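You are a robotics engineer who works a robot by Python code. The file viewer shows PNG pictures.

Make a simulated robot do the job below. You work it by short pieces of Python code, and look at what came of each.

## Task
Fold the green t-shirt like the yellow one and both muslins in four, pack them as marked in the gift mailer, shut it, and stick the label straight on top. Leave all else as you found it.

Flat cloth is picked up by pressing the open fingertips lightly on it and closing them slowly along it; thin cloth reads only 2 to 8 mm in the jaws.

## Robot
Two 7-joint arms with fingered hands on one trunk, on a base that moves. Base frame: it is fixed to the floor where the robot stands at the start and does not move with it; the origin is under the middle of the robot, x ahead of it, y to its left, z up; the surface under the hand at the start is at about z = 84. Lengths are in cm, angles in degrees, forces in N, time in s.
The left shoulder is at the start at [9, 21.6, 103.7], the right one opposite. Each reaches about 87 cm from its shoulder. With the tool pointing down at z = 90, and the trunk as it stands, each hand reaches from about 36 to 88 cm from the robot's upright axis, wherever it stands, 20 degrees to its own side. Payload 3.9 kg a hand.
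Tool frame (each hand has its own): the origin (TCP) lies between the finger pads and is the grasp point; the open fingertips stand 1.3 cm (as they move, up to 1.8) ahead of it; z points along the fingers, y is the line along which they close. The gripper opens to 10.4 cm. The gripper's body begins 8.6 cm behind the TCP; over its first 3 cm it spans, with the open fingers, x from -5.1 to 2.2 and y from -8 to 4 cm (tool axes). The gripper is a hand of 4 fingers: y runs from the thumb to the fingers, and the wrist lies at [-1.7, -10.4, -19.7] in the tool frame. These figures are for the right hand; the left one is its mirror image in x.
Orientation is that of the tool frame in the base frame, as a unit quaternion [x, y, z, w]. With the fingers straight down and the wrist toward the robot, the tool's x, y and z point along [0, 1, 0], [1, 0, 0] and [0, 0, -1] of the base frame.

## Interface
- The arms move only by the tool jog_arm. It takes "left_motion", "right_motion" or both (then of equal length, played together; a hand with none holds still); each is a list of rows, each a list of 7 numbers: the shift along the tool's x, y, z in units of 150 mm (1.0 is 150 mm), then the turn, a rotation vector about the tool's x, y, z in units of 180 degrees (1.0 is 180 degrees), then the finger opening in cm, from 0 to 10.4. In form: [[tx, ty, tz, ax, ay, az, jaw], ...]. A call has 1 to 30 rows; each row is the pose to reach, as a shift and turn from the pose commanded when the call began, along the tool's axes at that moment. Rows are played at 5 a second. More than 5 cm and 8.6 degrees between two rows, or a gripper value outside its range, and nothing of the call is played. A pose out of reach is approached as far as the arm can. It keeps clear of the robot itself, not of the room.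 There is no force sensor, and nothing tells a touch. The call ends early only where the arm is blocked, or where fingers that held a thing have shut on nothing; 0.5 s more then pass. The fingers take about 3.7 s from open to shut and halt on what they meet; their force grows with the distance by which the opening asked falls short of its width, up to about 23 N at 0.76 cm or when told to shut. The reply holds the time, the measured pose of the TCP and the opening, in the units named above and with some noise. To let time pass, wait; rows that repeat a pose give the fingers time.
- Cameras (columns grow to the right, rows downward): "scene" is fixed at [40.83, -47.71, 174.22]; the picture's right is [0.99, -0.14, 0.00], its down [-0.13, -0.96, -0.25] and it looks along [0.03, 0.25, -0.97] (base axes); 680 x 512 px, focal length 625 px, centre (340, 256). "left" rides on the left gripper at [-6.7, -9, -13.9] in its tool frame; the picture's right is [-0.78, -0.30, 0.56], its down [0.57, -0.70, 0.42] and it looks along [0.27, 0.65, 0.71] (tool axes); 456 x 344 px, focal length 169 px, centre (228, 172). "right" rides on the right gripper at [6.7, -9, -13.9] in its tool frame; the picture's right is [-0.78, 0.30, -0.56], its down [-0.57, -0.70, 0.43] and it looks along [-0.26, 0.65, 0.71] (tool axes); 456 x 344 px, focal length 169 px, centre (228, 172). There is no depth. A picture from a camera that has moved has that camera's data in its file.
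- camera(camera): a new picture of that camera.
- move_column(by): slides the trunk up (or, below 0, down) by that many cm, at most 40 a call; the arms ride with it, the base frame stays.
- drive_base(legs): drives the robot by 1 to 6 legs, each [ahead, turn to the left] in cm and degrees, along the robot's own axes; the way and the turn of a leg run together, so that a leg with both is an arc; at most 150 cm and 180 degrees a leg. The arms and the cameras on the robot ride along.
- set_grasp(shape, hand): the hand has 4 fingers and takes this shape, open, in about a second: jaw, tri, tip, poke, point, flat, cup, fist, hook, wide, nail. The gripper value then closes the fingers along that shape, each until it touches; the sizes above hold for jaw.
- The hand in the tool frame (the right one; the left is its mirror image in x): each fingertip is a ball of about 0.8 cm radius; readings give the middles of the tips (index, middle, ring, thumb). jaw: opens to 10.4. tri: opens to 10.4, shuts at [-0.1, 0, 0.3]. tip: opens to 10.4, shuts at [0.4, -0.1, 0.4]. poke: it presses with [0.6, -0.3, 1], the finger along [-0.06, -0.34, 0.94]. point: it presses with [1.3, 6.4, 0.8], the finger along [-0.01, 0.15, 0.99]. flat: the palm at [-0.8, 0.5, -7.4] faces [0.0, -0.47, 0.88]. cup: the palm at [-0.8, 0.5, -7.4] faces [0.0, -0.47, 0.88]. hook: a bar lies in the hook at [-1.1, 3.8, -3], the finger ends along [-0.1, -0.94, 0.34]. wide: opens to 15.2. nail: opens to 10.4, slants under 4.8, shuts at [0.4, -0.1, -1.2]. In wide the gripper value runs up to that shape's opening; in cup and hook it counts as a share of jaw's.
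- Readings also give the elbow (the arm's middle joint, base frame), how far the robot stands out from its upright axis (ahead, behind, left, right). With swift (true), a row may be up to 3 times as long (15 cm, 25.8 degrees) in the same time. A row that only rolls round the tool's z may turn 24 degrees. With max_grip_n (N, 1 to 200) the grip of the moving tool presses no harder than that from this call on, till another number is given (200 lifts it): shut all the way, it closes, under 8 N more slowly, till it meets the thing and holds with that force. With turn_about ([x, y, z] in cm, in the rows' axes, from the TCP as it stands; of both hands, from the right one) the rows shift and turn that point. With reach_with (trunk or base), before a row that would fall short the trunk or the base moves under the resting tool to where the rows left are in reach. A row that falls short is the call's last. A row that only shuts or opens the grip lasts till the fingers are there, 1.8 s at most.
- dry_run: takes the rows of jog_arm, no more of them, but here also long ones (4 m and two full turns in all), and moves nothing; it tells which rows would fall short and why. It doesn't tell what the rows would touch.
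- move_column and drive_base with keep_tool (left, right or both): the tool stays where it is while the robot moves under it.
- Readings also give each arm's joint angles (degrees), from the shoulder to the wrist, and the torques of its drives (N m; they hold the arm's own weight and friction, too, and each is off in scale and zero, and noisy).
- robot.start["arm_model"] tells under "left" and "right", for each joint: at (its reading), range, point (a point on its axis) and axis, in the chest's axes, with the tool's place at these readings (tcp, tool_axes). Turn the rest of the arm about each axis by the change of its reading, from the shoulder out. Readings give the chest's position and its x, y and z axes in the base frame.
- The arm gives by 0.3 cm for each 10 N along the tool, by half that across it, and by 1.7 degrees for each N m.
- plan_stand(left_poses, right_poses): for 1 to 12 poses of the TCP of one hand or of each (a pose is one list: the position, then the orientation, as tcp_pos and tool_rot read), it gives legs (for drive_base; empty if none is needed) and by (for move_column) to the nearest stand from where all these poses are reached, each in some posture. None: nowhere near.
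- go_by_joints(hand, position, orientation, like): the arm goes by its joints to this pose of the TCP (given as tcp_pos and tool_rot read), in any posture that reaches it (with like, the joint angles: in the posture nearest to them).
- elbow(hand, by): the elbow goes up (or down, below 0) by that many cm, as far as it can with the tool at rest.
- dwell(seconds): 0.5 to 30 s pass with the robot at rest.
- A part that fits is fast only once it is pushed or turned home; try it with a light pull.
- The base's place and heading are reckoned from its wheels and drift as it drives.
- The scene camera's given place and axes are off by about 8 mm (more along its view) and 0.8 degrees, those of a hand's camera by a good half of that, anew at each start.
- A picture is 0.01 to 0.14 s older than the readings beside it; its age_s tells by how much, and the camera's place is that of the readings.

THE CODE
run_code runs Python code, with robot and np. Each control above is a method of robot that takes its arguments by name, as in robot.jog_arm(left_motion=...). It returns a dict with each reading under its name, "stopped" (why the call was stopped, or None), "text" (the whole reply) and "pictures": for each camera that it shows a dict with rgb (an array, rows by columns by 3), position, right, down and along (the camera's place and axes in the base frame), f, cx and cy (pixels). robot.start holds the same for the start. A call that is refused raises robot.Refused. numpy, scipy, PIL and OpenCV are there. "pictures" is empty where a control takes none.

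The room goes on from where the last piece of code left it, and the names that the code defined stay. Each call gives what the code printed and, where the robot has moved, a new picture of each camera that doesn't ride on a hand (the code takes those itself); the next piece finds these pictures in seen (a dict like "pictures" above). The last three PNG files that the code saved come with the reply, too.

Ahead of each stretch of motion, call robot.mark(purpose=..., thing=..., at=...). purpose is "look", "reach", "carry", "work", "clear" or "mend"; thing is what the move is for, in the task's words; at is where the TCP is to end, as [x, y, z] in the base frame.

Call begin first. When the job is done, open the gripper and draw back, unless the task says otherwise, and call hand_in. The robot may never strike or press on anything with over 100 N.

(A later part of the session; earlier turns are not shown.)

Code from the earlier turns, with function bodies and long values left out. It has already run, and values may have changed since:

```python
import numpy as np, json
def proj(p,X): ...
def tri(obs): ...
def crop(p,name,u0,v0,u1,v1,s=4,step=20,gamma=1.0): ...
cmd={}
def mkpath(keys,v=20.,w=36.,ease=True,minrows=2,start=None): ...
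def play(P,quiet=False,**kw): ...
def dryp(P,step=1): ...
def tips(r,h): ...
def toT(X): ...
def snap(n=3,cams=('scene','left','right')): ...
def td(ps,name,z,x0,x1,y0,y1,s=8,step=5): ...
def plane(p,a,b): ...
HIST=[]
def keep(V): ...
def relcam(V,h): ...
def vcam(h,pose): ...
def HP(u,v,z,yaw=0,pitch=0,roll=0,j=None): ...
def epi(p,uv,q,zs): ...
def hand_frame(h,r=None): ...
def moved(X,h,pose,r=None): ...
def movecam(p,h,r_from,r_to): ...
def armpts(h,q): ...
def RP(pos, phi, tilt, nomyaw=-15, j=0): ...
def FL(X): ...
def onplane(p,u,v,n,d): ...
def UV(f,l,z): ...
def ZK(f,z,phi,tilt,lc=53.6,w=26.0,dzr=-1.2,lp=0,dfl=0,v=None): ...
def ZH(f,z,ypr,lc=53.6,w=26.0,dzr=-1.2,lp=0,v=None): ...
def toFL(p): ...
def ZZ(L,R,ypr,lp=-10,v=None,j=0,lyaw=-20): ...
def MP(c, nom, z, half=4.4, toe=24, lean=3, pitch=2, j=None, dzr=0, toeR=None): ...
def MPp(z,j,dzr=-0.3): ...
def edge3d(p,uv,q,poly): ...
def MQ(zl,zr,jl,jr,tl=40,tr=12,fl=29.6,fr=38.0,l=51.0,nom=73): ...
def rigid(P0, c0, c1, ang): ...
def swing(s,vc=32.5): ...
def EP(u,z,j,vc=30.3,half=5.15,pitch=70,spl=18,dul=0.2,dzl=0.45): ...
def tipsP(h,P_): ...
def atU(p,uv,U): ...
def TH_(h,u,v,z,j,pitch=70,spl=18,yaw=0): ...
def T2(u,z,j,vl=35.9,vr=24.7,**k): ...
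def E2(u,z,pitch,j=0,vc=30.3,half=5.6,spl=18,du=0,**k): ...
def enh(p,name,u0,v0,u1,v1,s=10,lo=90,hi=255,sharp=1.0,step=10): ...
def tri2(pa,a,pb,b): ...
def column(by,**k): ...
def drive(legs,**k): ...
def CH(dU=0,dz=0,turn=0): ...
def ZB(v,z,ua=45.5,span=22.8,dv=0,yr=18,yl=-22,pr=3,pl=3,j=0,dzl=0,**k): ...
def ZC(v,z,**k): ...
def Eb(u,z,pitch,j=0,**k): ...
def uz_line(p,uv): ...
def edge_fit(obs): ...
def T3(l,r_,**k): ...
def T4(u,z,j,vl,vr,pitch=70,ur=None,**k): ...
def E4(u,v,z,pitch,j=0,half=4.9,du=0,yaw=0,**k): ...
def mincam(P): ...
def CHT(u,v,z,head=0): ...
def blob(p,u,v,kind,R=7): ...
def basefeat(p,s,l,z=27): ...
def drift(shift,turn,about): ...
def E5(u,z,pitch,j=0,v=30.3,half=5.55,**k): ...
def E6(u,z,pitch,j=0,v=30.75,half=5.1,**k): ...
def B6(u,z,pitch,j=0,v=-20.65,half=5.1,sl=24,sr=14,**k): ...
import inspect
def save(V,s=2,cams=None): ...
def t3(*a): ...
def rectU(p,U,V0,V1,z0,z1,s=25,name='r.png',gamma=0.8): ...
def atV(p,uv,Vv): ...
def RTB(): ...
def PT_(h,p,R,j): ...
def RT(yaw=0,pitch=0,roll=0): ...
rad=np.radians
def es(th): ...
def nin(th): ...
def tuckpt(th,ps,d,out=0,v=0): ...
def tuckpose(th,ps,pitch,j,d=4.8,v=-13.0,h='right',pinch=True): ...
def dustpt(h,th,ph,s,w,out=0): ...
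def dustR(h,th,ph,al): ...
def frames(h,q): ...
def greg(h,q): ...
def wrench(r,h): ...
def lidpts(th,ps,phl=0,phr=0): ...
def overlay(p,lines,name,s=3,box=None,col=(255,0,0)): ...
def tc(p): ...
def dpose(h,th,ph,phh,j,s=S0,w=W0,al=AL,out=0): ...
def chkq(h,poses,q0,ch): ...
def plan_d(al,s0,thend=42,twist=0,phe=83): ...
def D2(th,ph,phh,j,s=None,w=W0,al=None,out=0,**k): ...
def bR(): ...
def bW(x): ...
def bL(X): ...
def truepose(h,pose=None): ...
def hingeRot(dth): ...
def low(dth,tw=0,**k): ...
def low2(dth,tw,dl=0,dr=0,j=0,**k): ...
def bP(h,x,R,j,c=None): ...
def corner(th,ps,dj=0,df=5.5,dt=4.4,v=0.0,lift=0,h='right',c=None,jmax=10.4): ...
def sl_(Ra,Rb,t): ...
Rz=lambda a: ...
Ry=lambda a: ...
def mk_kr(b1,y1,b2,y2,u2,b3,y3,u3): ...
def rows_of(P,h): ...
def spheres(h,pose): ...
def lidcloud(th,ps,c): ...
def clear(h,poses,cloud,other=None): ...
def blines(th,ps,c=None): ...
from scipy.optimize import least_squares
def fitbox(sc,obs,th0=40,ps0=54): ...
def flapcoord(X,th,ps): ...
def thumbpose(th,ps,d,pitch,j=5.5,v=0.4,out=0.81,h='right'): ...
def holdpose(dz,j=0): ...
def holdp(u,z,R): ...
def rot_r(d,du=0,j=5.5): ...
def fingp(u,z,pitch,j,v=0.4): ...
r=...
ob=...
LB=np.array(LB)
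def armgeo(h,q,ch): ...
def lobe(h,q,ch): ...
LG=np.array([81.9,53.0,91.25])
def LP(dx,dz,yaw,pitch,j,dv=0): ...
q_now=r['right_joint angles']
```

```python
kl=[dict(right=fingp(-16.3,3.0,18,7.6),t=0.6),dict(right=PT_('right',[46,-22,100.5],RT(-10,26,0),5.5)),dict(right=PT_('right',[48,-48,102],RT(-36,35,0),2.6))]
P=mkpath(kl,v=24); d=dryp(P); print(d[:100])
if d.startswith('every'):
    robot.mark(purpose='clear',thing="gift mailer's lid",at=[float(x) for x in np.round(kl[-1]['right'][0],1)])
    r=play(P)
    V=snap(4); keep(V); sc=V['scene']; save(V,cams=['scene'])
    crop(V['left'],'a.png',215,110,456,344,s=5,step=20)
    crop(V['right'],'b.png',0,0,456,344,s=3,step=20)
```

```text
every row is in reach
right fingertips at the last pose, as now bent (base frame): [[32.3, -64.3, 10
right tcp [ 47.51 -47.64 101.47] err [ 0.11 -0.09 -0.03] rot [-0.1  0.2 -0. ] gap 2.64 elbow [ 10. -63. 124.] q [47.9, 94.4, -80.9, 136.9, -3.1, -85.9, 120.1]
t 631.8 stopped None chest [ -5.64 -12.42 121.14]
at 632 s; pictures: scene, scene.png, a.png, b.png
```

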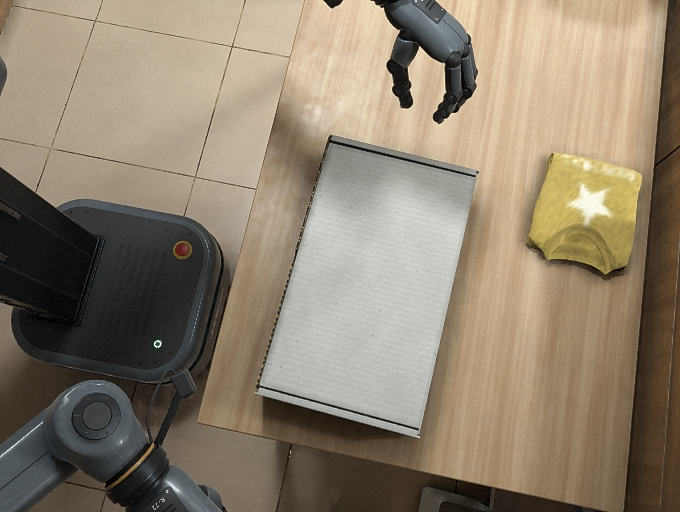

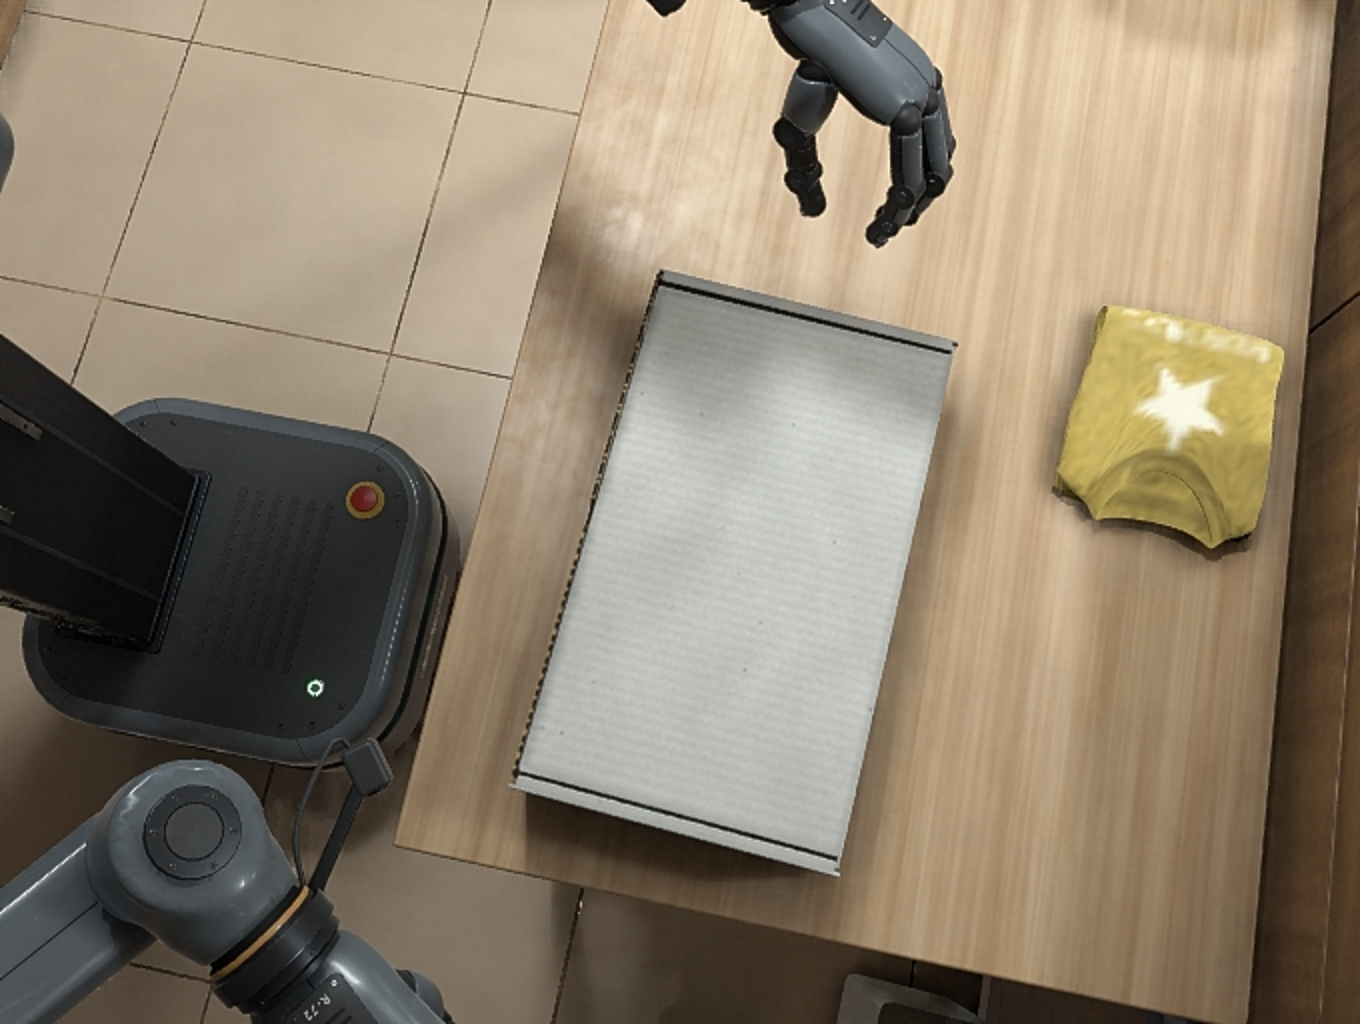

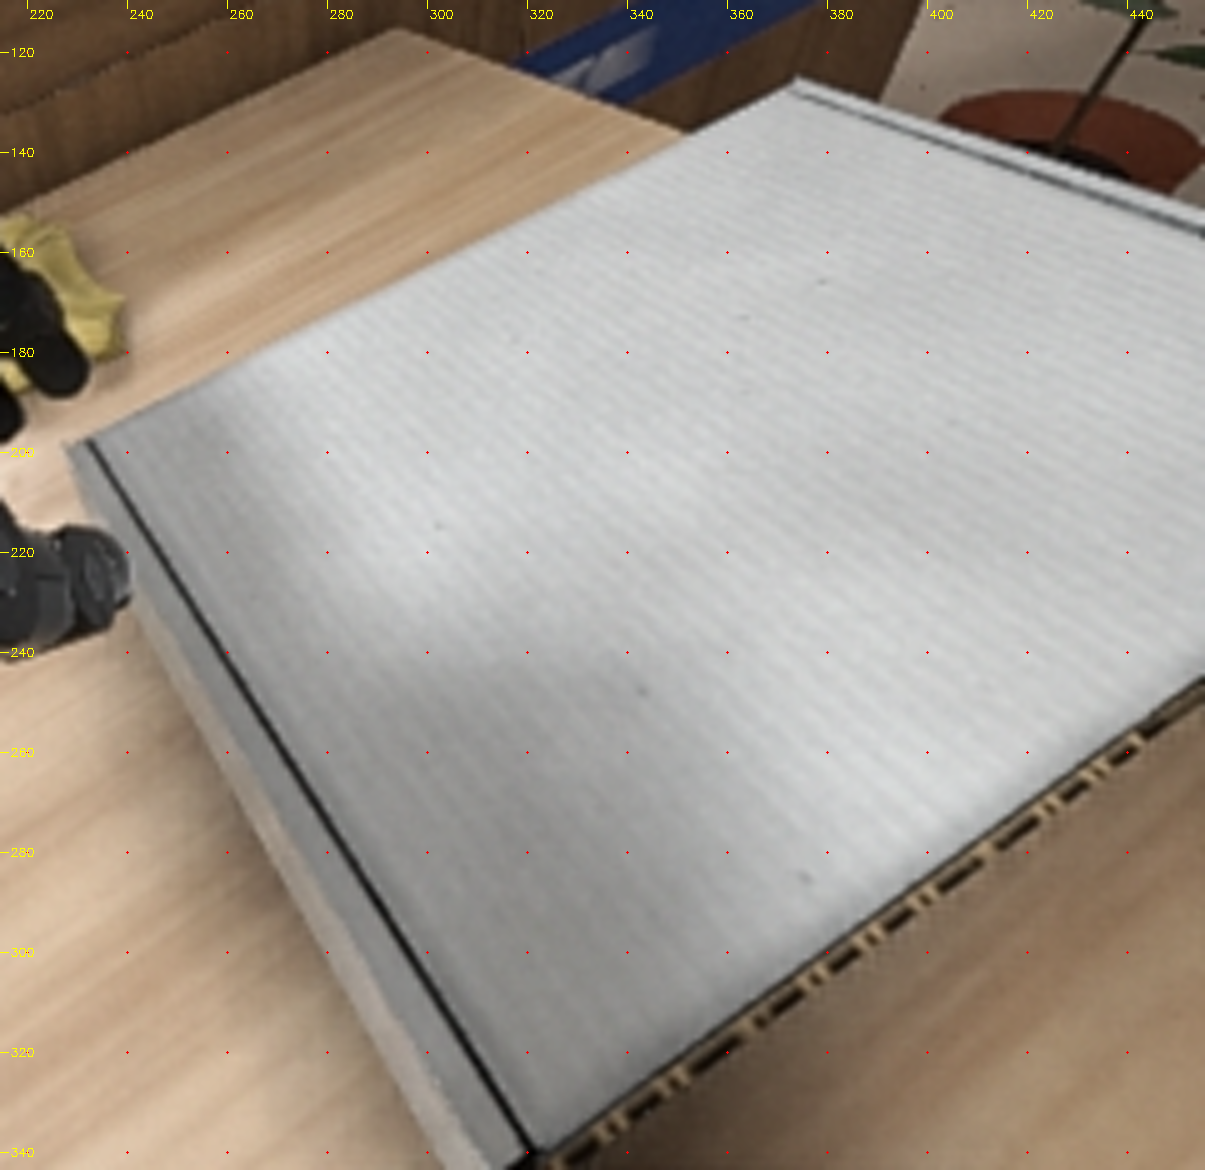

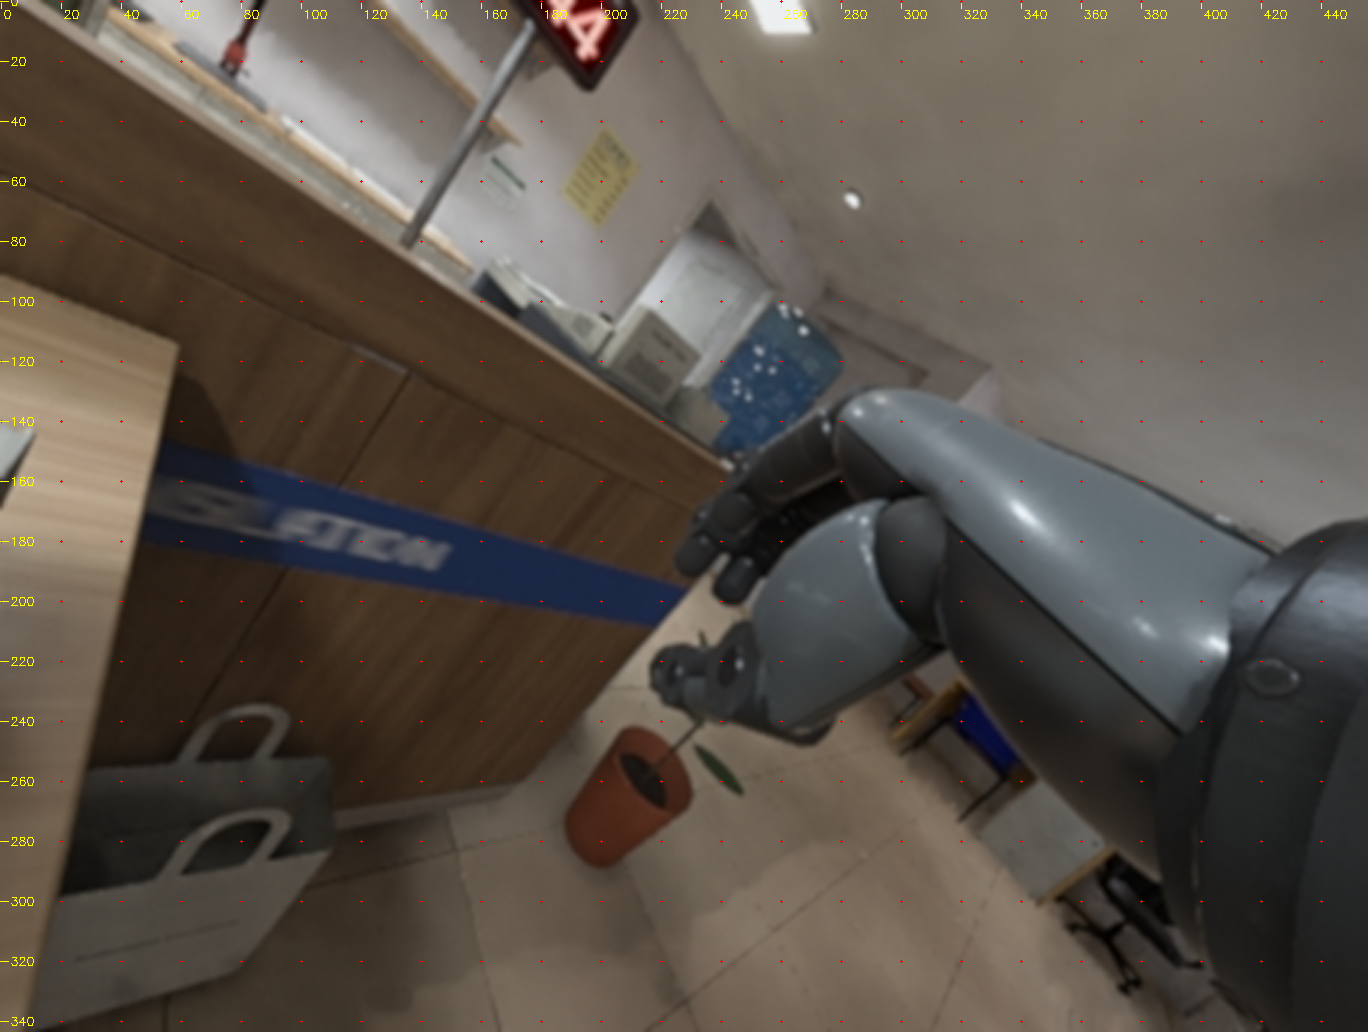

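```python
robot.mark(purpose='reach',thing='label',at=[float(x) for x in np.round(LP(-10,4,13,45,2.5)[0],1)])
r=drive([[0,76],[33,0]])
print(r['stopped'],r['time_s']); print([l for l in r['text'].split('\n') if 'robot x' in l or 'chest pos' in l])
for h in cmd: print(h,np.round(toT(cmd[h][0]),1),cmd[h][2])
V=snap(4); keep(V); save(V)
```

```text
heading 73.55000000000001 stopped None
None 637.6
['robot x, y, heading: [10.4, 16.81, 54.2]', 'chest position: [10.16, 16.87, 121.11]']
left [  1.9  85.9 102.6] 3.0
right [ 51.7  60.9 101.4] 2.6
at 638 s; pictures: scene, scene.png, left.png, right.png
```

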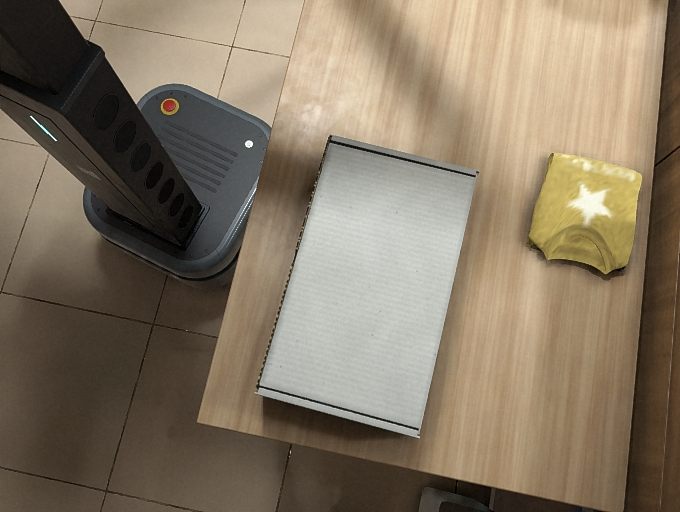

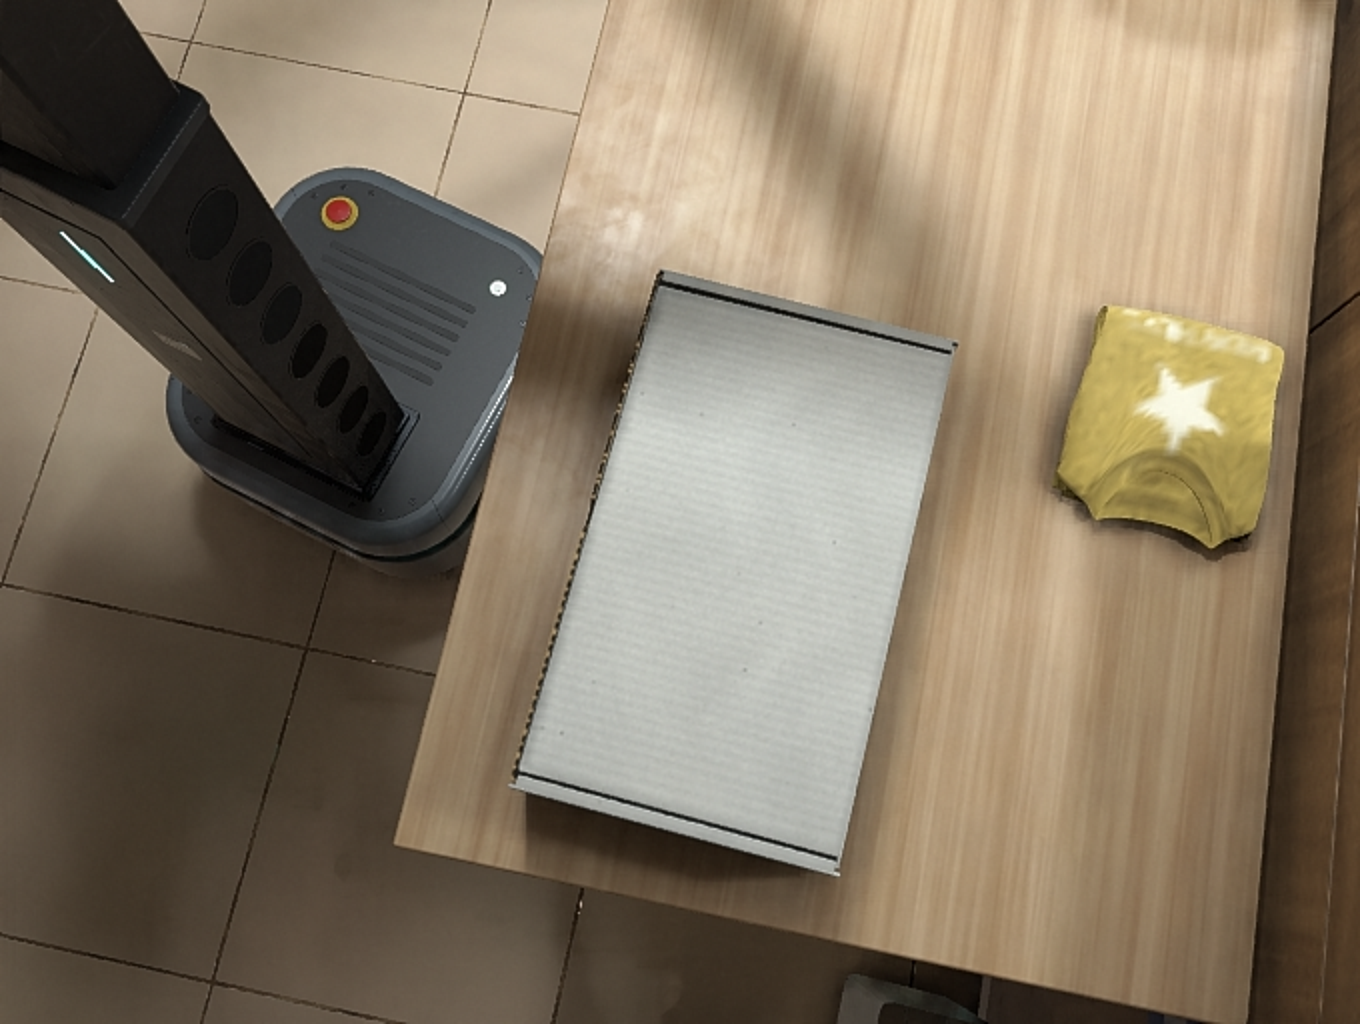

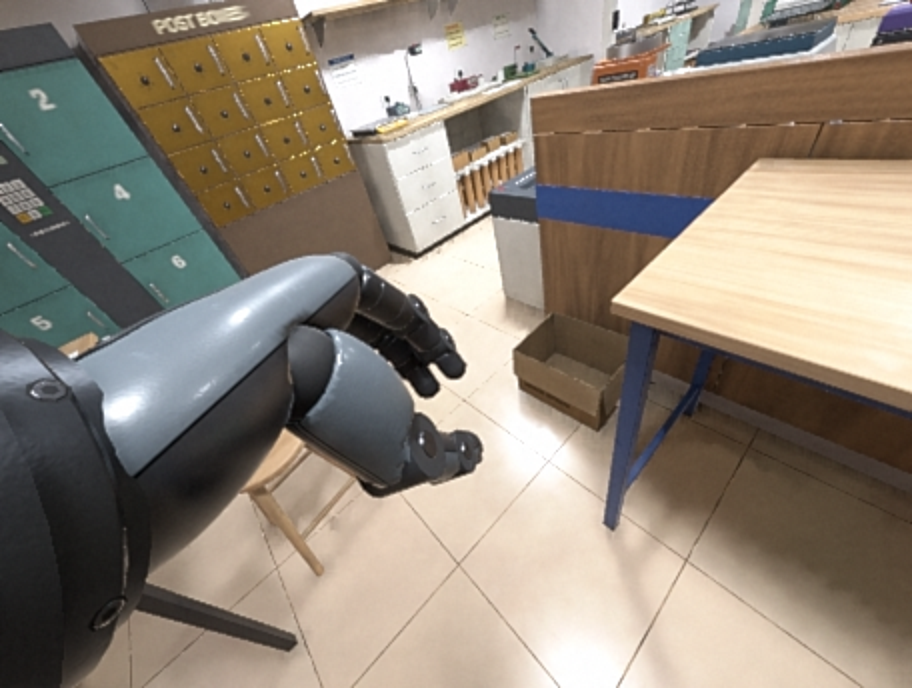

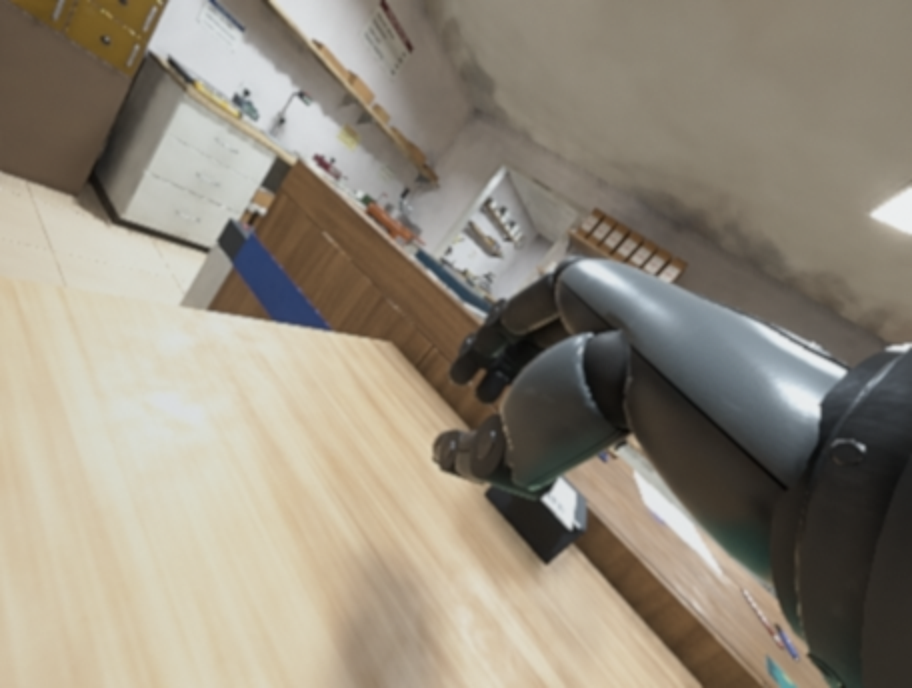

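```python
ka=[dict(right=LP(-17,6.5,15,43,2.6,1.5)),dict(right=LP(-8.5,2.6,4,48,2.6))]
P=mkpath(ka,v=20); d=dryp(P); print(d[:100])
E,Q=chkq('right',rows_of(P,'right')+[LP(-3,0.5,3,50,2.6),LP(0,0,3,50,0)],r['right_joint angles'],None); ch_=CHT(*toT(np.array(r['chest_position'] if 'chest_position' in r else [10.16,16.87,121.11])),73.55)
print(E.max(),Q[-1],lobe('right',Q[-3],ch_),lobe('right',Q[-1],ch_))
if d.startswith('every'):
    r=play(P)
    print(lobe('right',r['right_joint angles'],ch_))
    V=snap(6); keep(V)
    overlay(tc(V['right']),[[LB[0],LB[1],LB[3],LB[2],LB[0]]],'a.png',s=3)
    crop(V['right'],'b.png',140,130,280,260,s=8,step=10,gamma=1.0)
```

```text
every row is in reach
right fingertips at the last pose, as now bent (base frame): [[88.8, 25.0, 94.
0.01 [ 38.  80. -84.  84.  -3. -84. 139.] (array([52. , 49.3, 99. ]), np.float64(90.5)) (array([60. , 50.4, 95.8]), np.float64(87.4))
right tcp [72.83 52.95 93.35] err [ 0.02 -0.05  0.  ] rot [0.1 0.1 0.3] gap 2.64 elbow [ 56.  22. 120.] q [39.8, 85.9, -85.1, 104.4, -0.9, -95.9, 137.3]
t 639.6 stopped None chest [  3.16  19.52 121.02]
(array([51.7, 49.5, 98.9]), np.float64(90.5))
at 640 s; pictures: scene, a.png, b.png
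```

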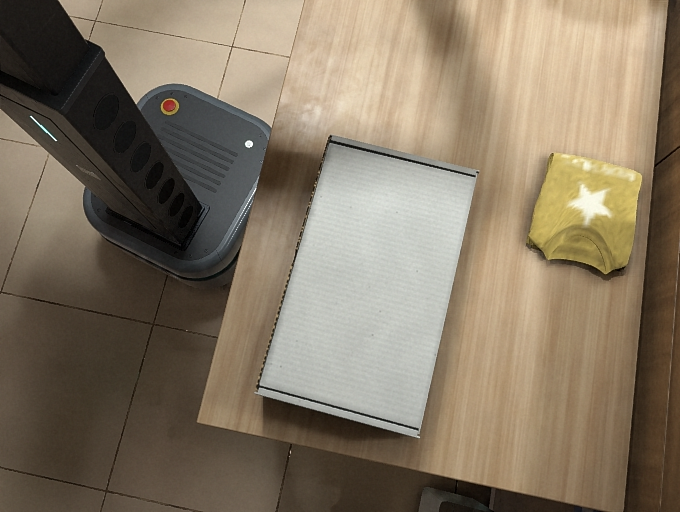

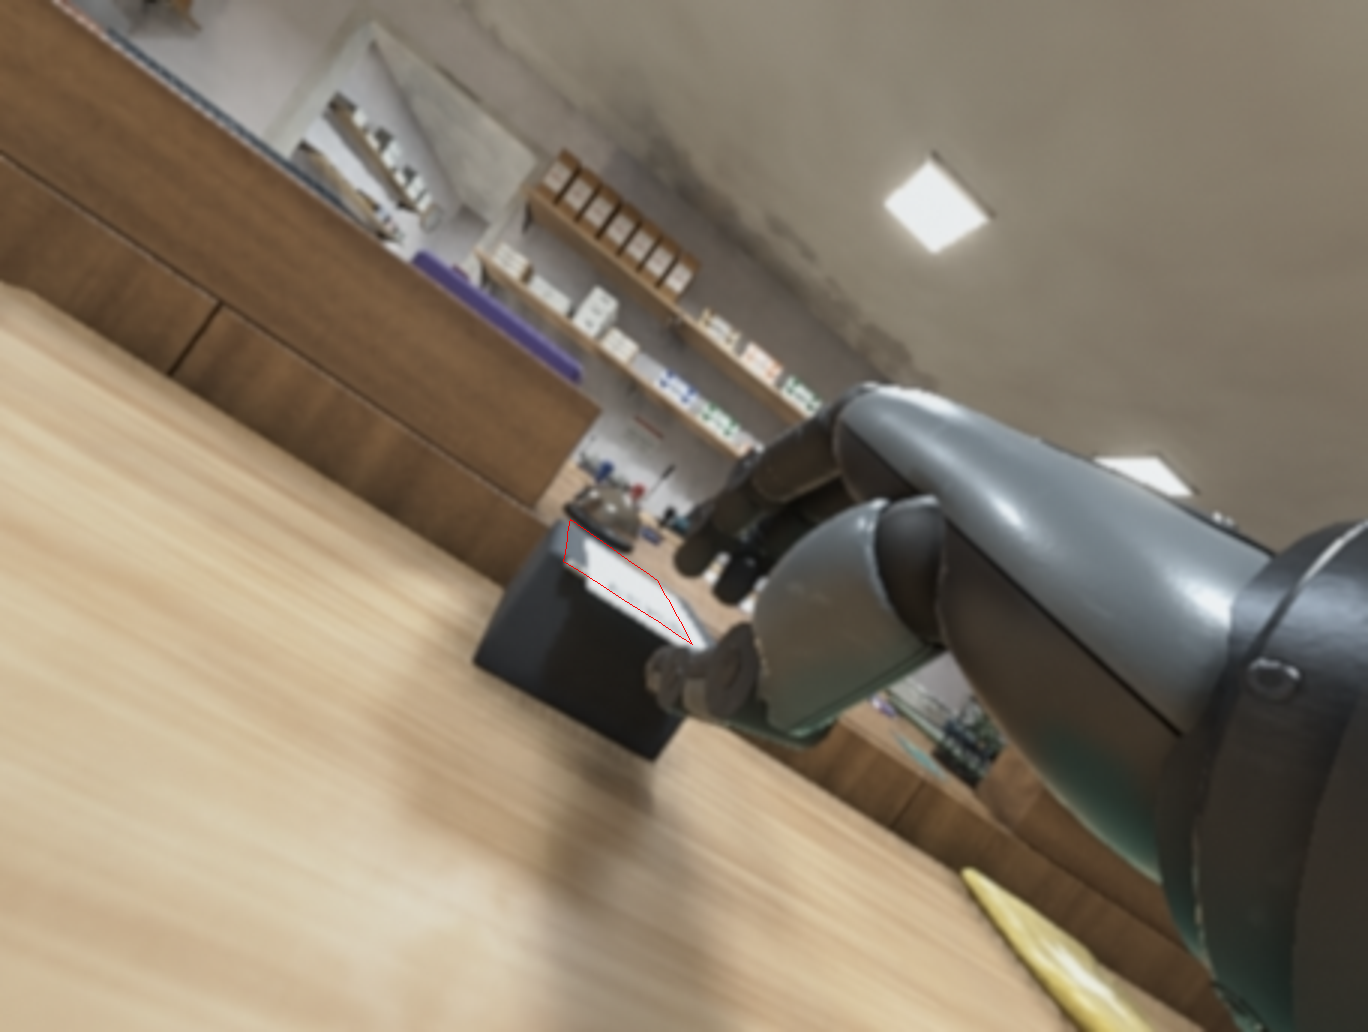

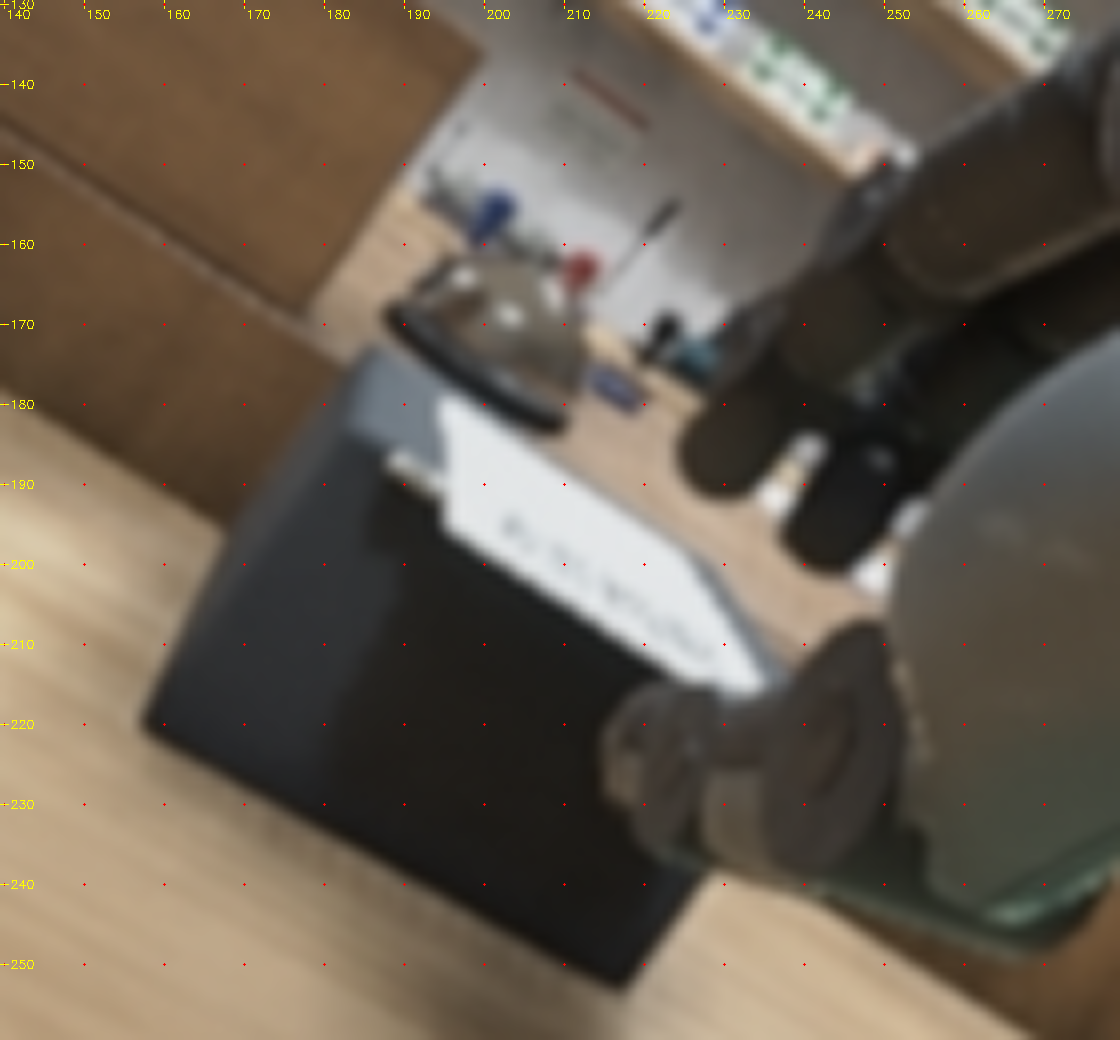

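```python
p=V['right']
tp=np.array([toT(t) for t in tips(r,'right')])
print([np.round(proj(p,t)[:2],1) for t in tp],[round(np.linalg.norm(t-p['position']),1) for t in tp])
for i in (90,95,96,99,101):
    s=HIST[i]['right']['state']; print(i,s['time_s'],s['right_finger_gap'])
crop(HIST[101]['right'],'a.png',0,40,380,320,s=4,step=20,gamma=0.8)
crop(HIST[99]['right'],'b.png',0,40,380,344,s=4,step=20,gamma=0.8)
crop(HIST[95]['right'],'c.png',0,70,380,344,s=4,step=20,gamma=1.0)
```

```text
[array([230.4, 185.7]), array([242.8, 195.2]), array([258.3, 202.7]), array([224.6, 222.9])] [np.float64(19.4), np.float64(20.1), np.float64(20.7), np.float64(17.6)]
90 577.1 3.09
95 601.1 10.01
96 610.0 5.51
99 621.5 5.34
101 628.1 8.01
at 640 s; pictures: a.png, b.png, c.png
```

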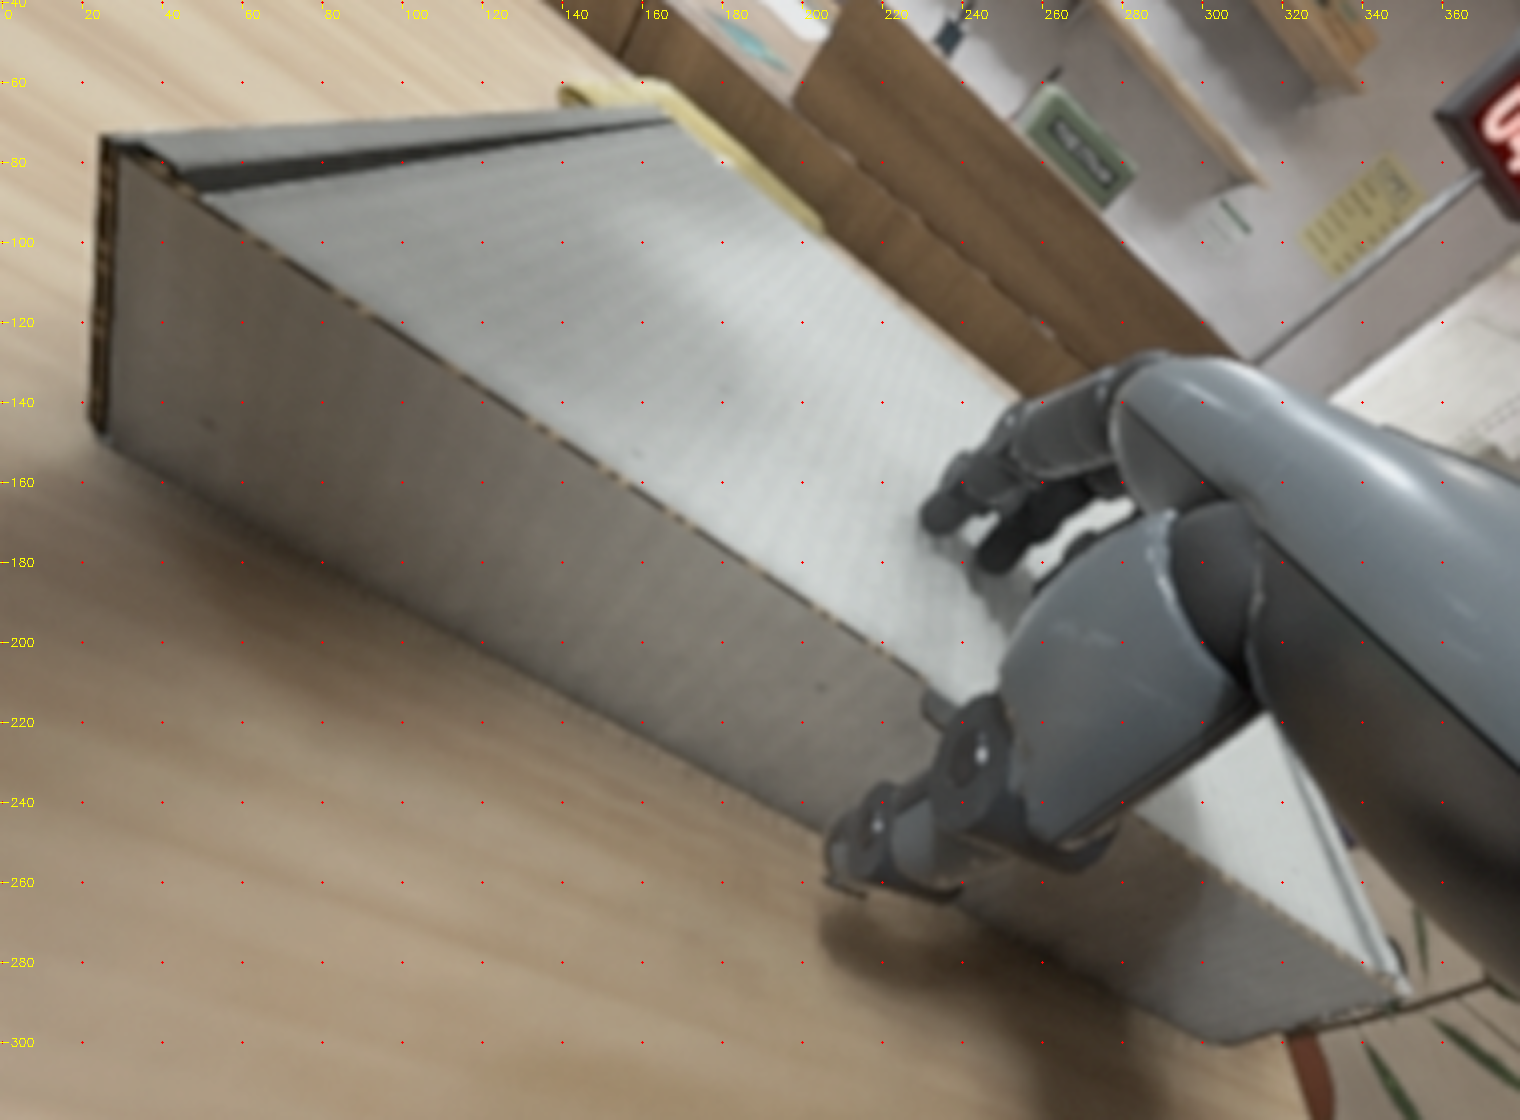

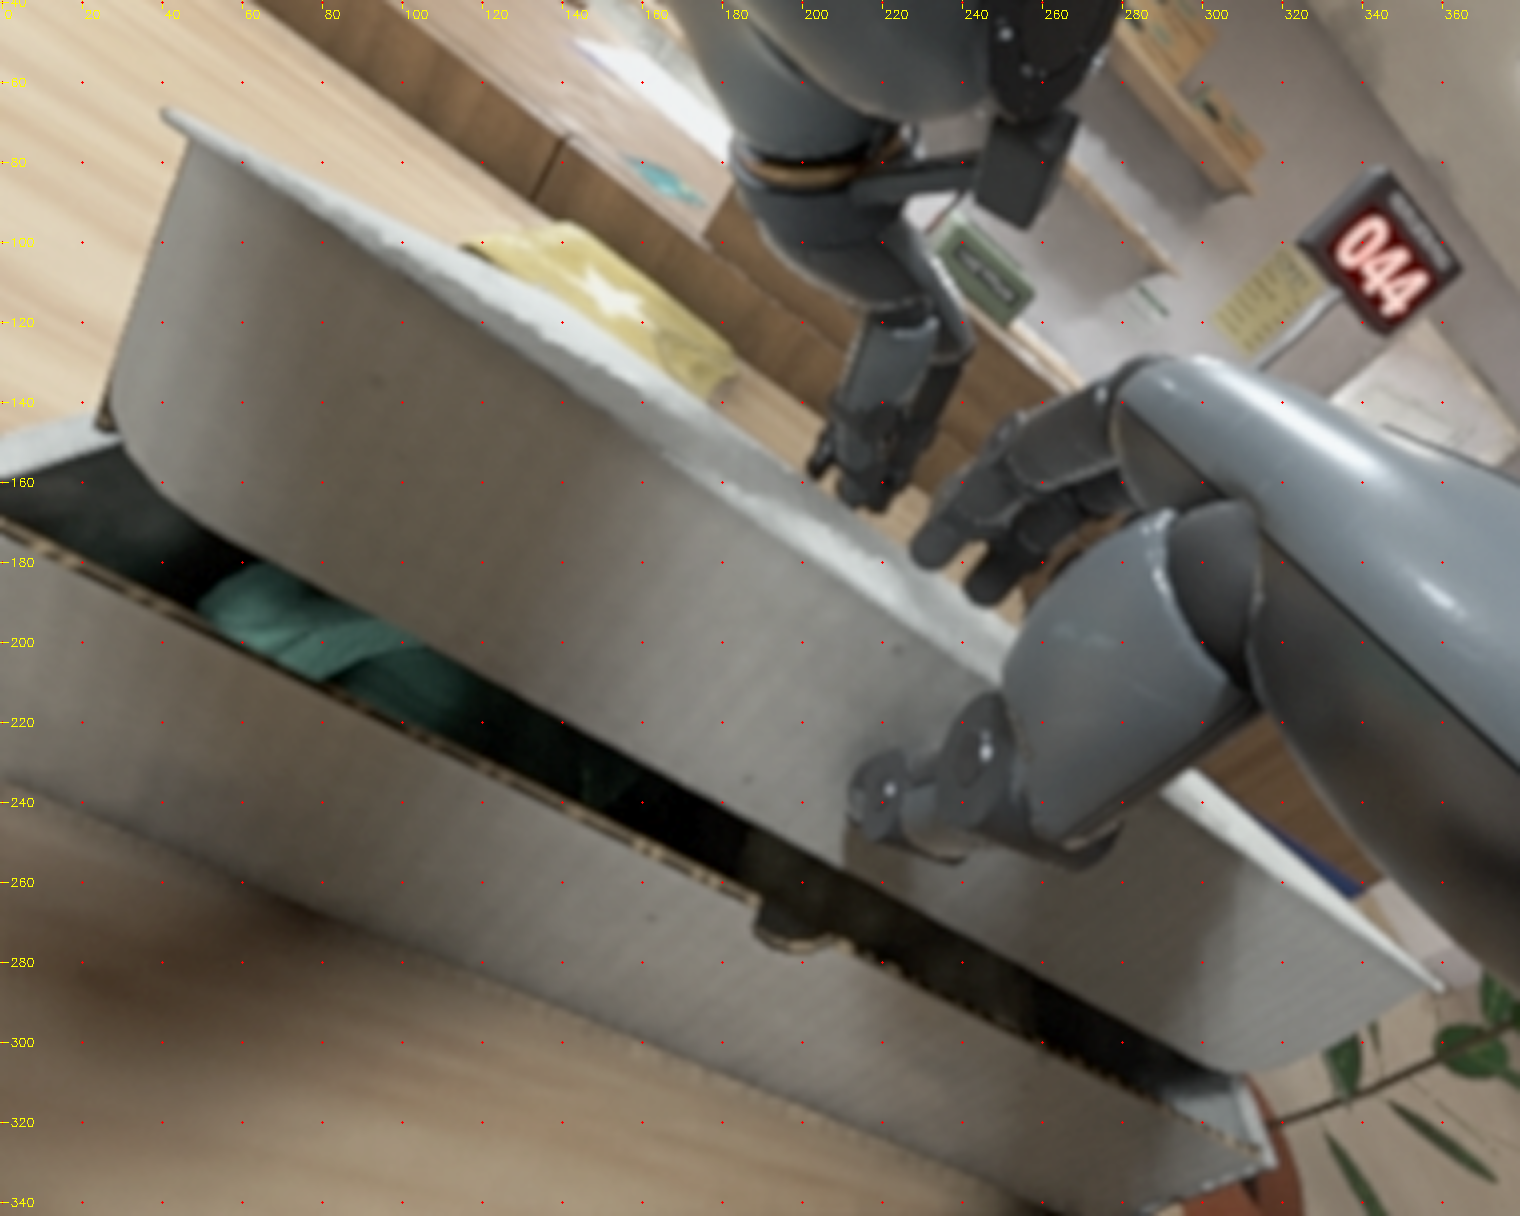

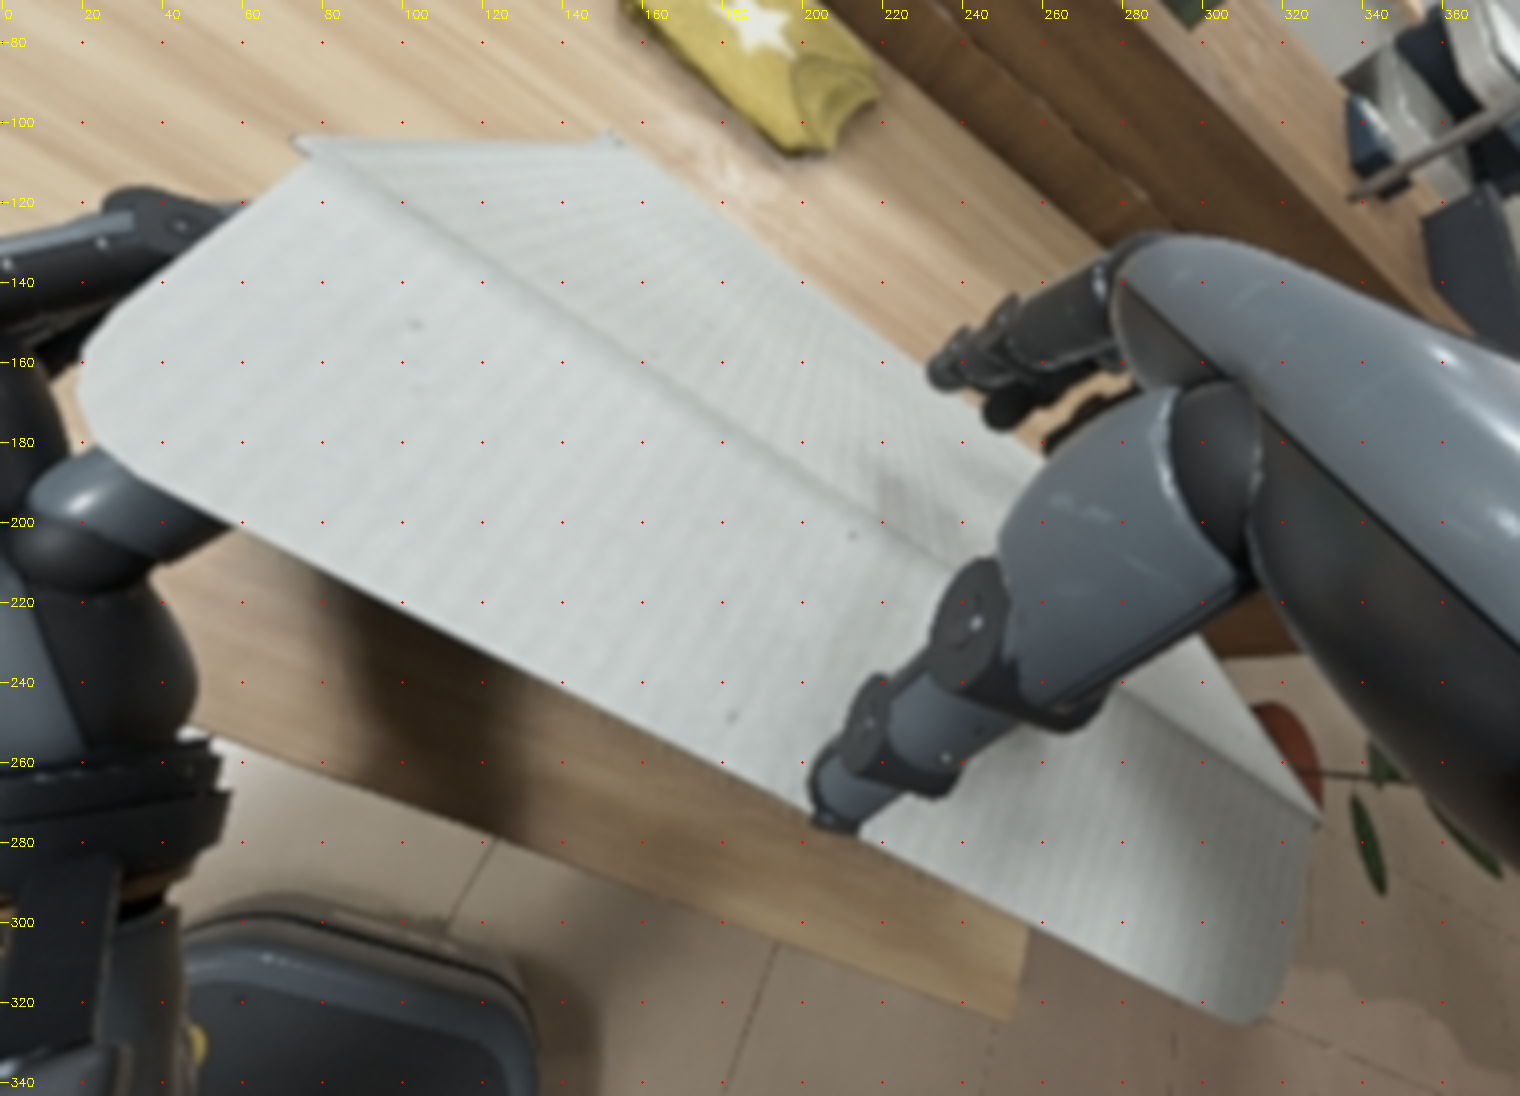

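```python
def fitlabel(views):
    def M(x):
        R=Rz(x[3]); c=np.array(x[:3]); return lambda a: c+R.apply(a)
    def f(x):
        W=M(x); out=[]
        for p,pts,edges in views:
            for a,q in pts: out+=list(np.array(proj(p,W(a(x) if callable(a) else a)))[:2]-q)
            for a,b,q in edges:
                A_=np.array(proj(p,W(a)))[:2]; B_=np.array(proj(p,W(b)))[:2]; t=(B_-A_)/np.linalg.norm(B_-A_); out.append(t[0]*(q[1]-A_[1])-t[1]*(q[0]-A_[0]))
        return np.r_[out,(x[3]-3)*0.4,(x[4]-3.2)*2,(x[5]-6)*3,(x[6]-7.15)*5]
    s=least_squares(f,[80,53,91,3,3.2,6,7.15]); J=s.jac; 
    print(np.round(s.x,2),'sd',np.round(0.6*np.sqrt(np.diag(np.linalg.inv(J.T@J))),2),'res',np.round(s.fun,1)); return s.x
hw=3.9; ln=11.45
v1=(p,[([0,hw,0],(194.8,195.3)),([ln,hw,0],(194,178.5)),([ln,-hw,0],(225,198)),(lambda x:[x[4],x[5],-x[6]],(157.3,220)),(lambda x:[x[4],-x[5],-x[6]],(217.3,253.8)),(lambda x:[x[4],x[5],-0.1],(183,183.3))],[([0,hw,0],[0,-hw,0],(223,213.7)),([0,-hw,0],[ln,-hw,0],(235.3,215))])
xl=fitlabel([v1])
print('tcp told',np.round(toT(np.array(r['right_tcp_pos'])),2))
```

```text
[78.65 52.14 90.63  3.6   3.25  5.77  7.06] sd [0.41 0.09 0.09 0.49 0.2  0.08 0.09] res [ 0.5 -0.2 -0.1 -0.  -0.6  1.1 -0.7 -0.1  0.2  0.2  1.1 -0.6  0.6  1.1
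  0.2  0.1 -0.7 -0.5]
tcp told [72.83 52.95 93.35]
at 640 s; pictures: none, as the robot has not moved
```

```python
def LQ(dx,dz,pitch,j,dv=0,dyaw=0):
    R=Rz(xl[3]); q=np.array(xl[:3])+R.apply([dx,dv,dz])
    return HP(q[0],q[1],q[2],xl[3]+dyaw,pitch,0,j)
ka=[dict(right=LQ(-1.5,0.35,50,2.6))]
P=mkpath(ka,v=10); d=dryp(P); print(d[:60])
robot.mark(purpose='reach',thing='label',at=[float(x) for x in np.round(LQ(1.55,0.45,50,0)[0],1)])
if d.startswith('every'):
    r=play(P); print(wrench(r,'right')[0],lobe('right',r['right_joint angles'],ch_))
    V=snap(6); keep(V)
    W=lambda a: np.array(xl[:3])+Rz(xl[3]).apply(a)
    L_=[[W([0,hw,0]),W([0,-hw,0]),W([ln,-hw,0]),W([ln,hw,0]),W([0,hw,0])],[W([xl[4],xl[5],0]),W([xl[4],xl[5],-xl[6]]),W([xl[4],-xl[5],-xl[6]])]]
    overlay(V['right'],L_,'a.png',s=8,box=(140,140,280,280))
    crop(V['right'],'b.png',140,140,280,280,s=8,step=10,gamma=0.8)
```

```text
every row is in reach
right fingertips at the last pose, as 
right tcp [77.13 51.97 91.03] err [-0.02 -0.08  0.05] rot [ 0.1  0.2 -0.1] gap 2.64 elbow [ 56.  22. 118.] q [37.4, 83.6, -86.1, 94.6, -3.6, -90.1, 140.1]
t 640.6 stopped None chest [  3.17  19.5  121.02]
[ 1.3 -1.3 -1.1] (array([55.9, 48.5, 95.8]), np.float64(87.6))
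at 641 s; pictures: scene, a.png, b.png
```

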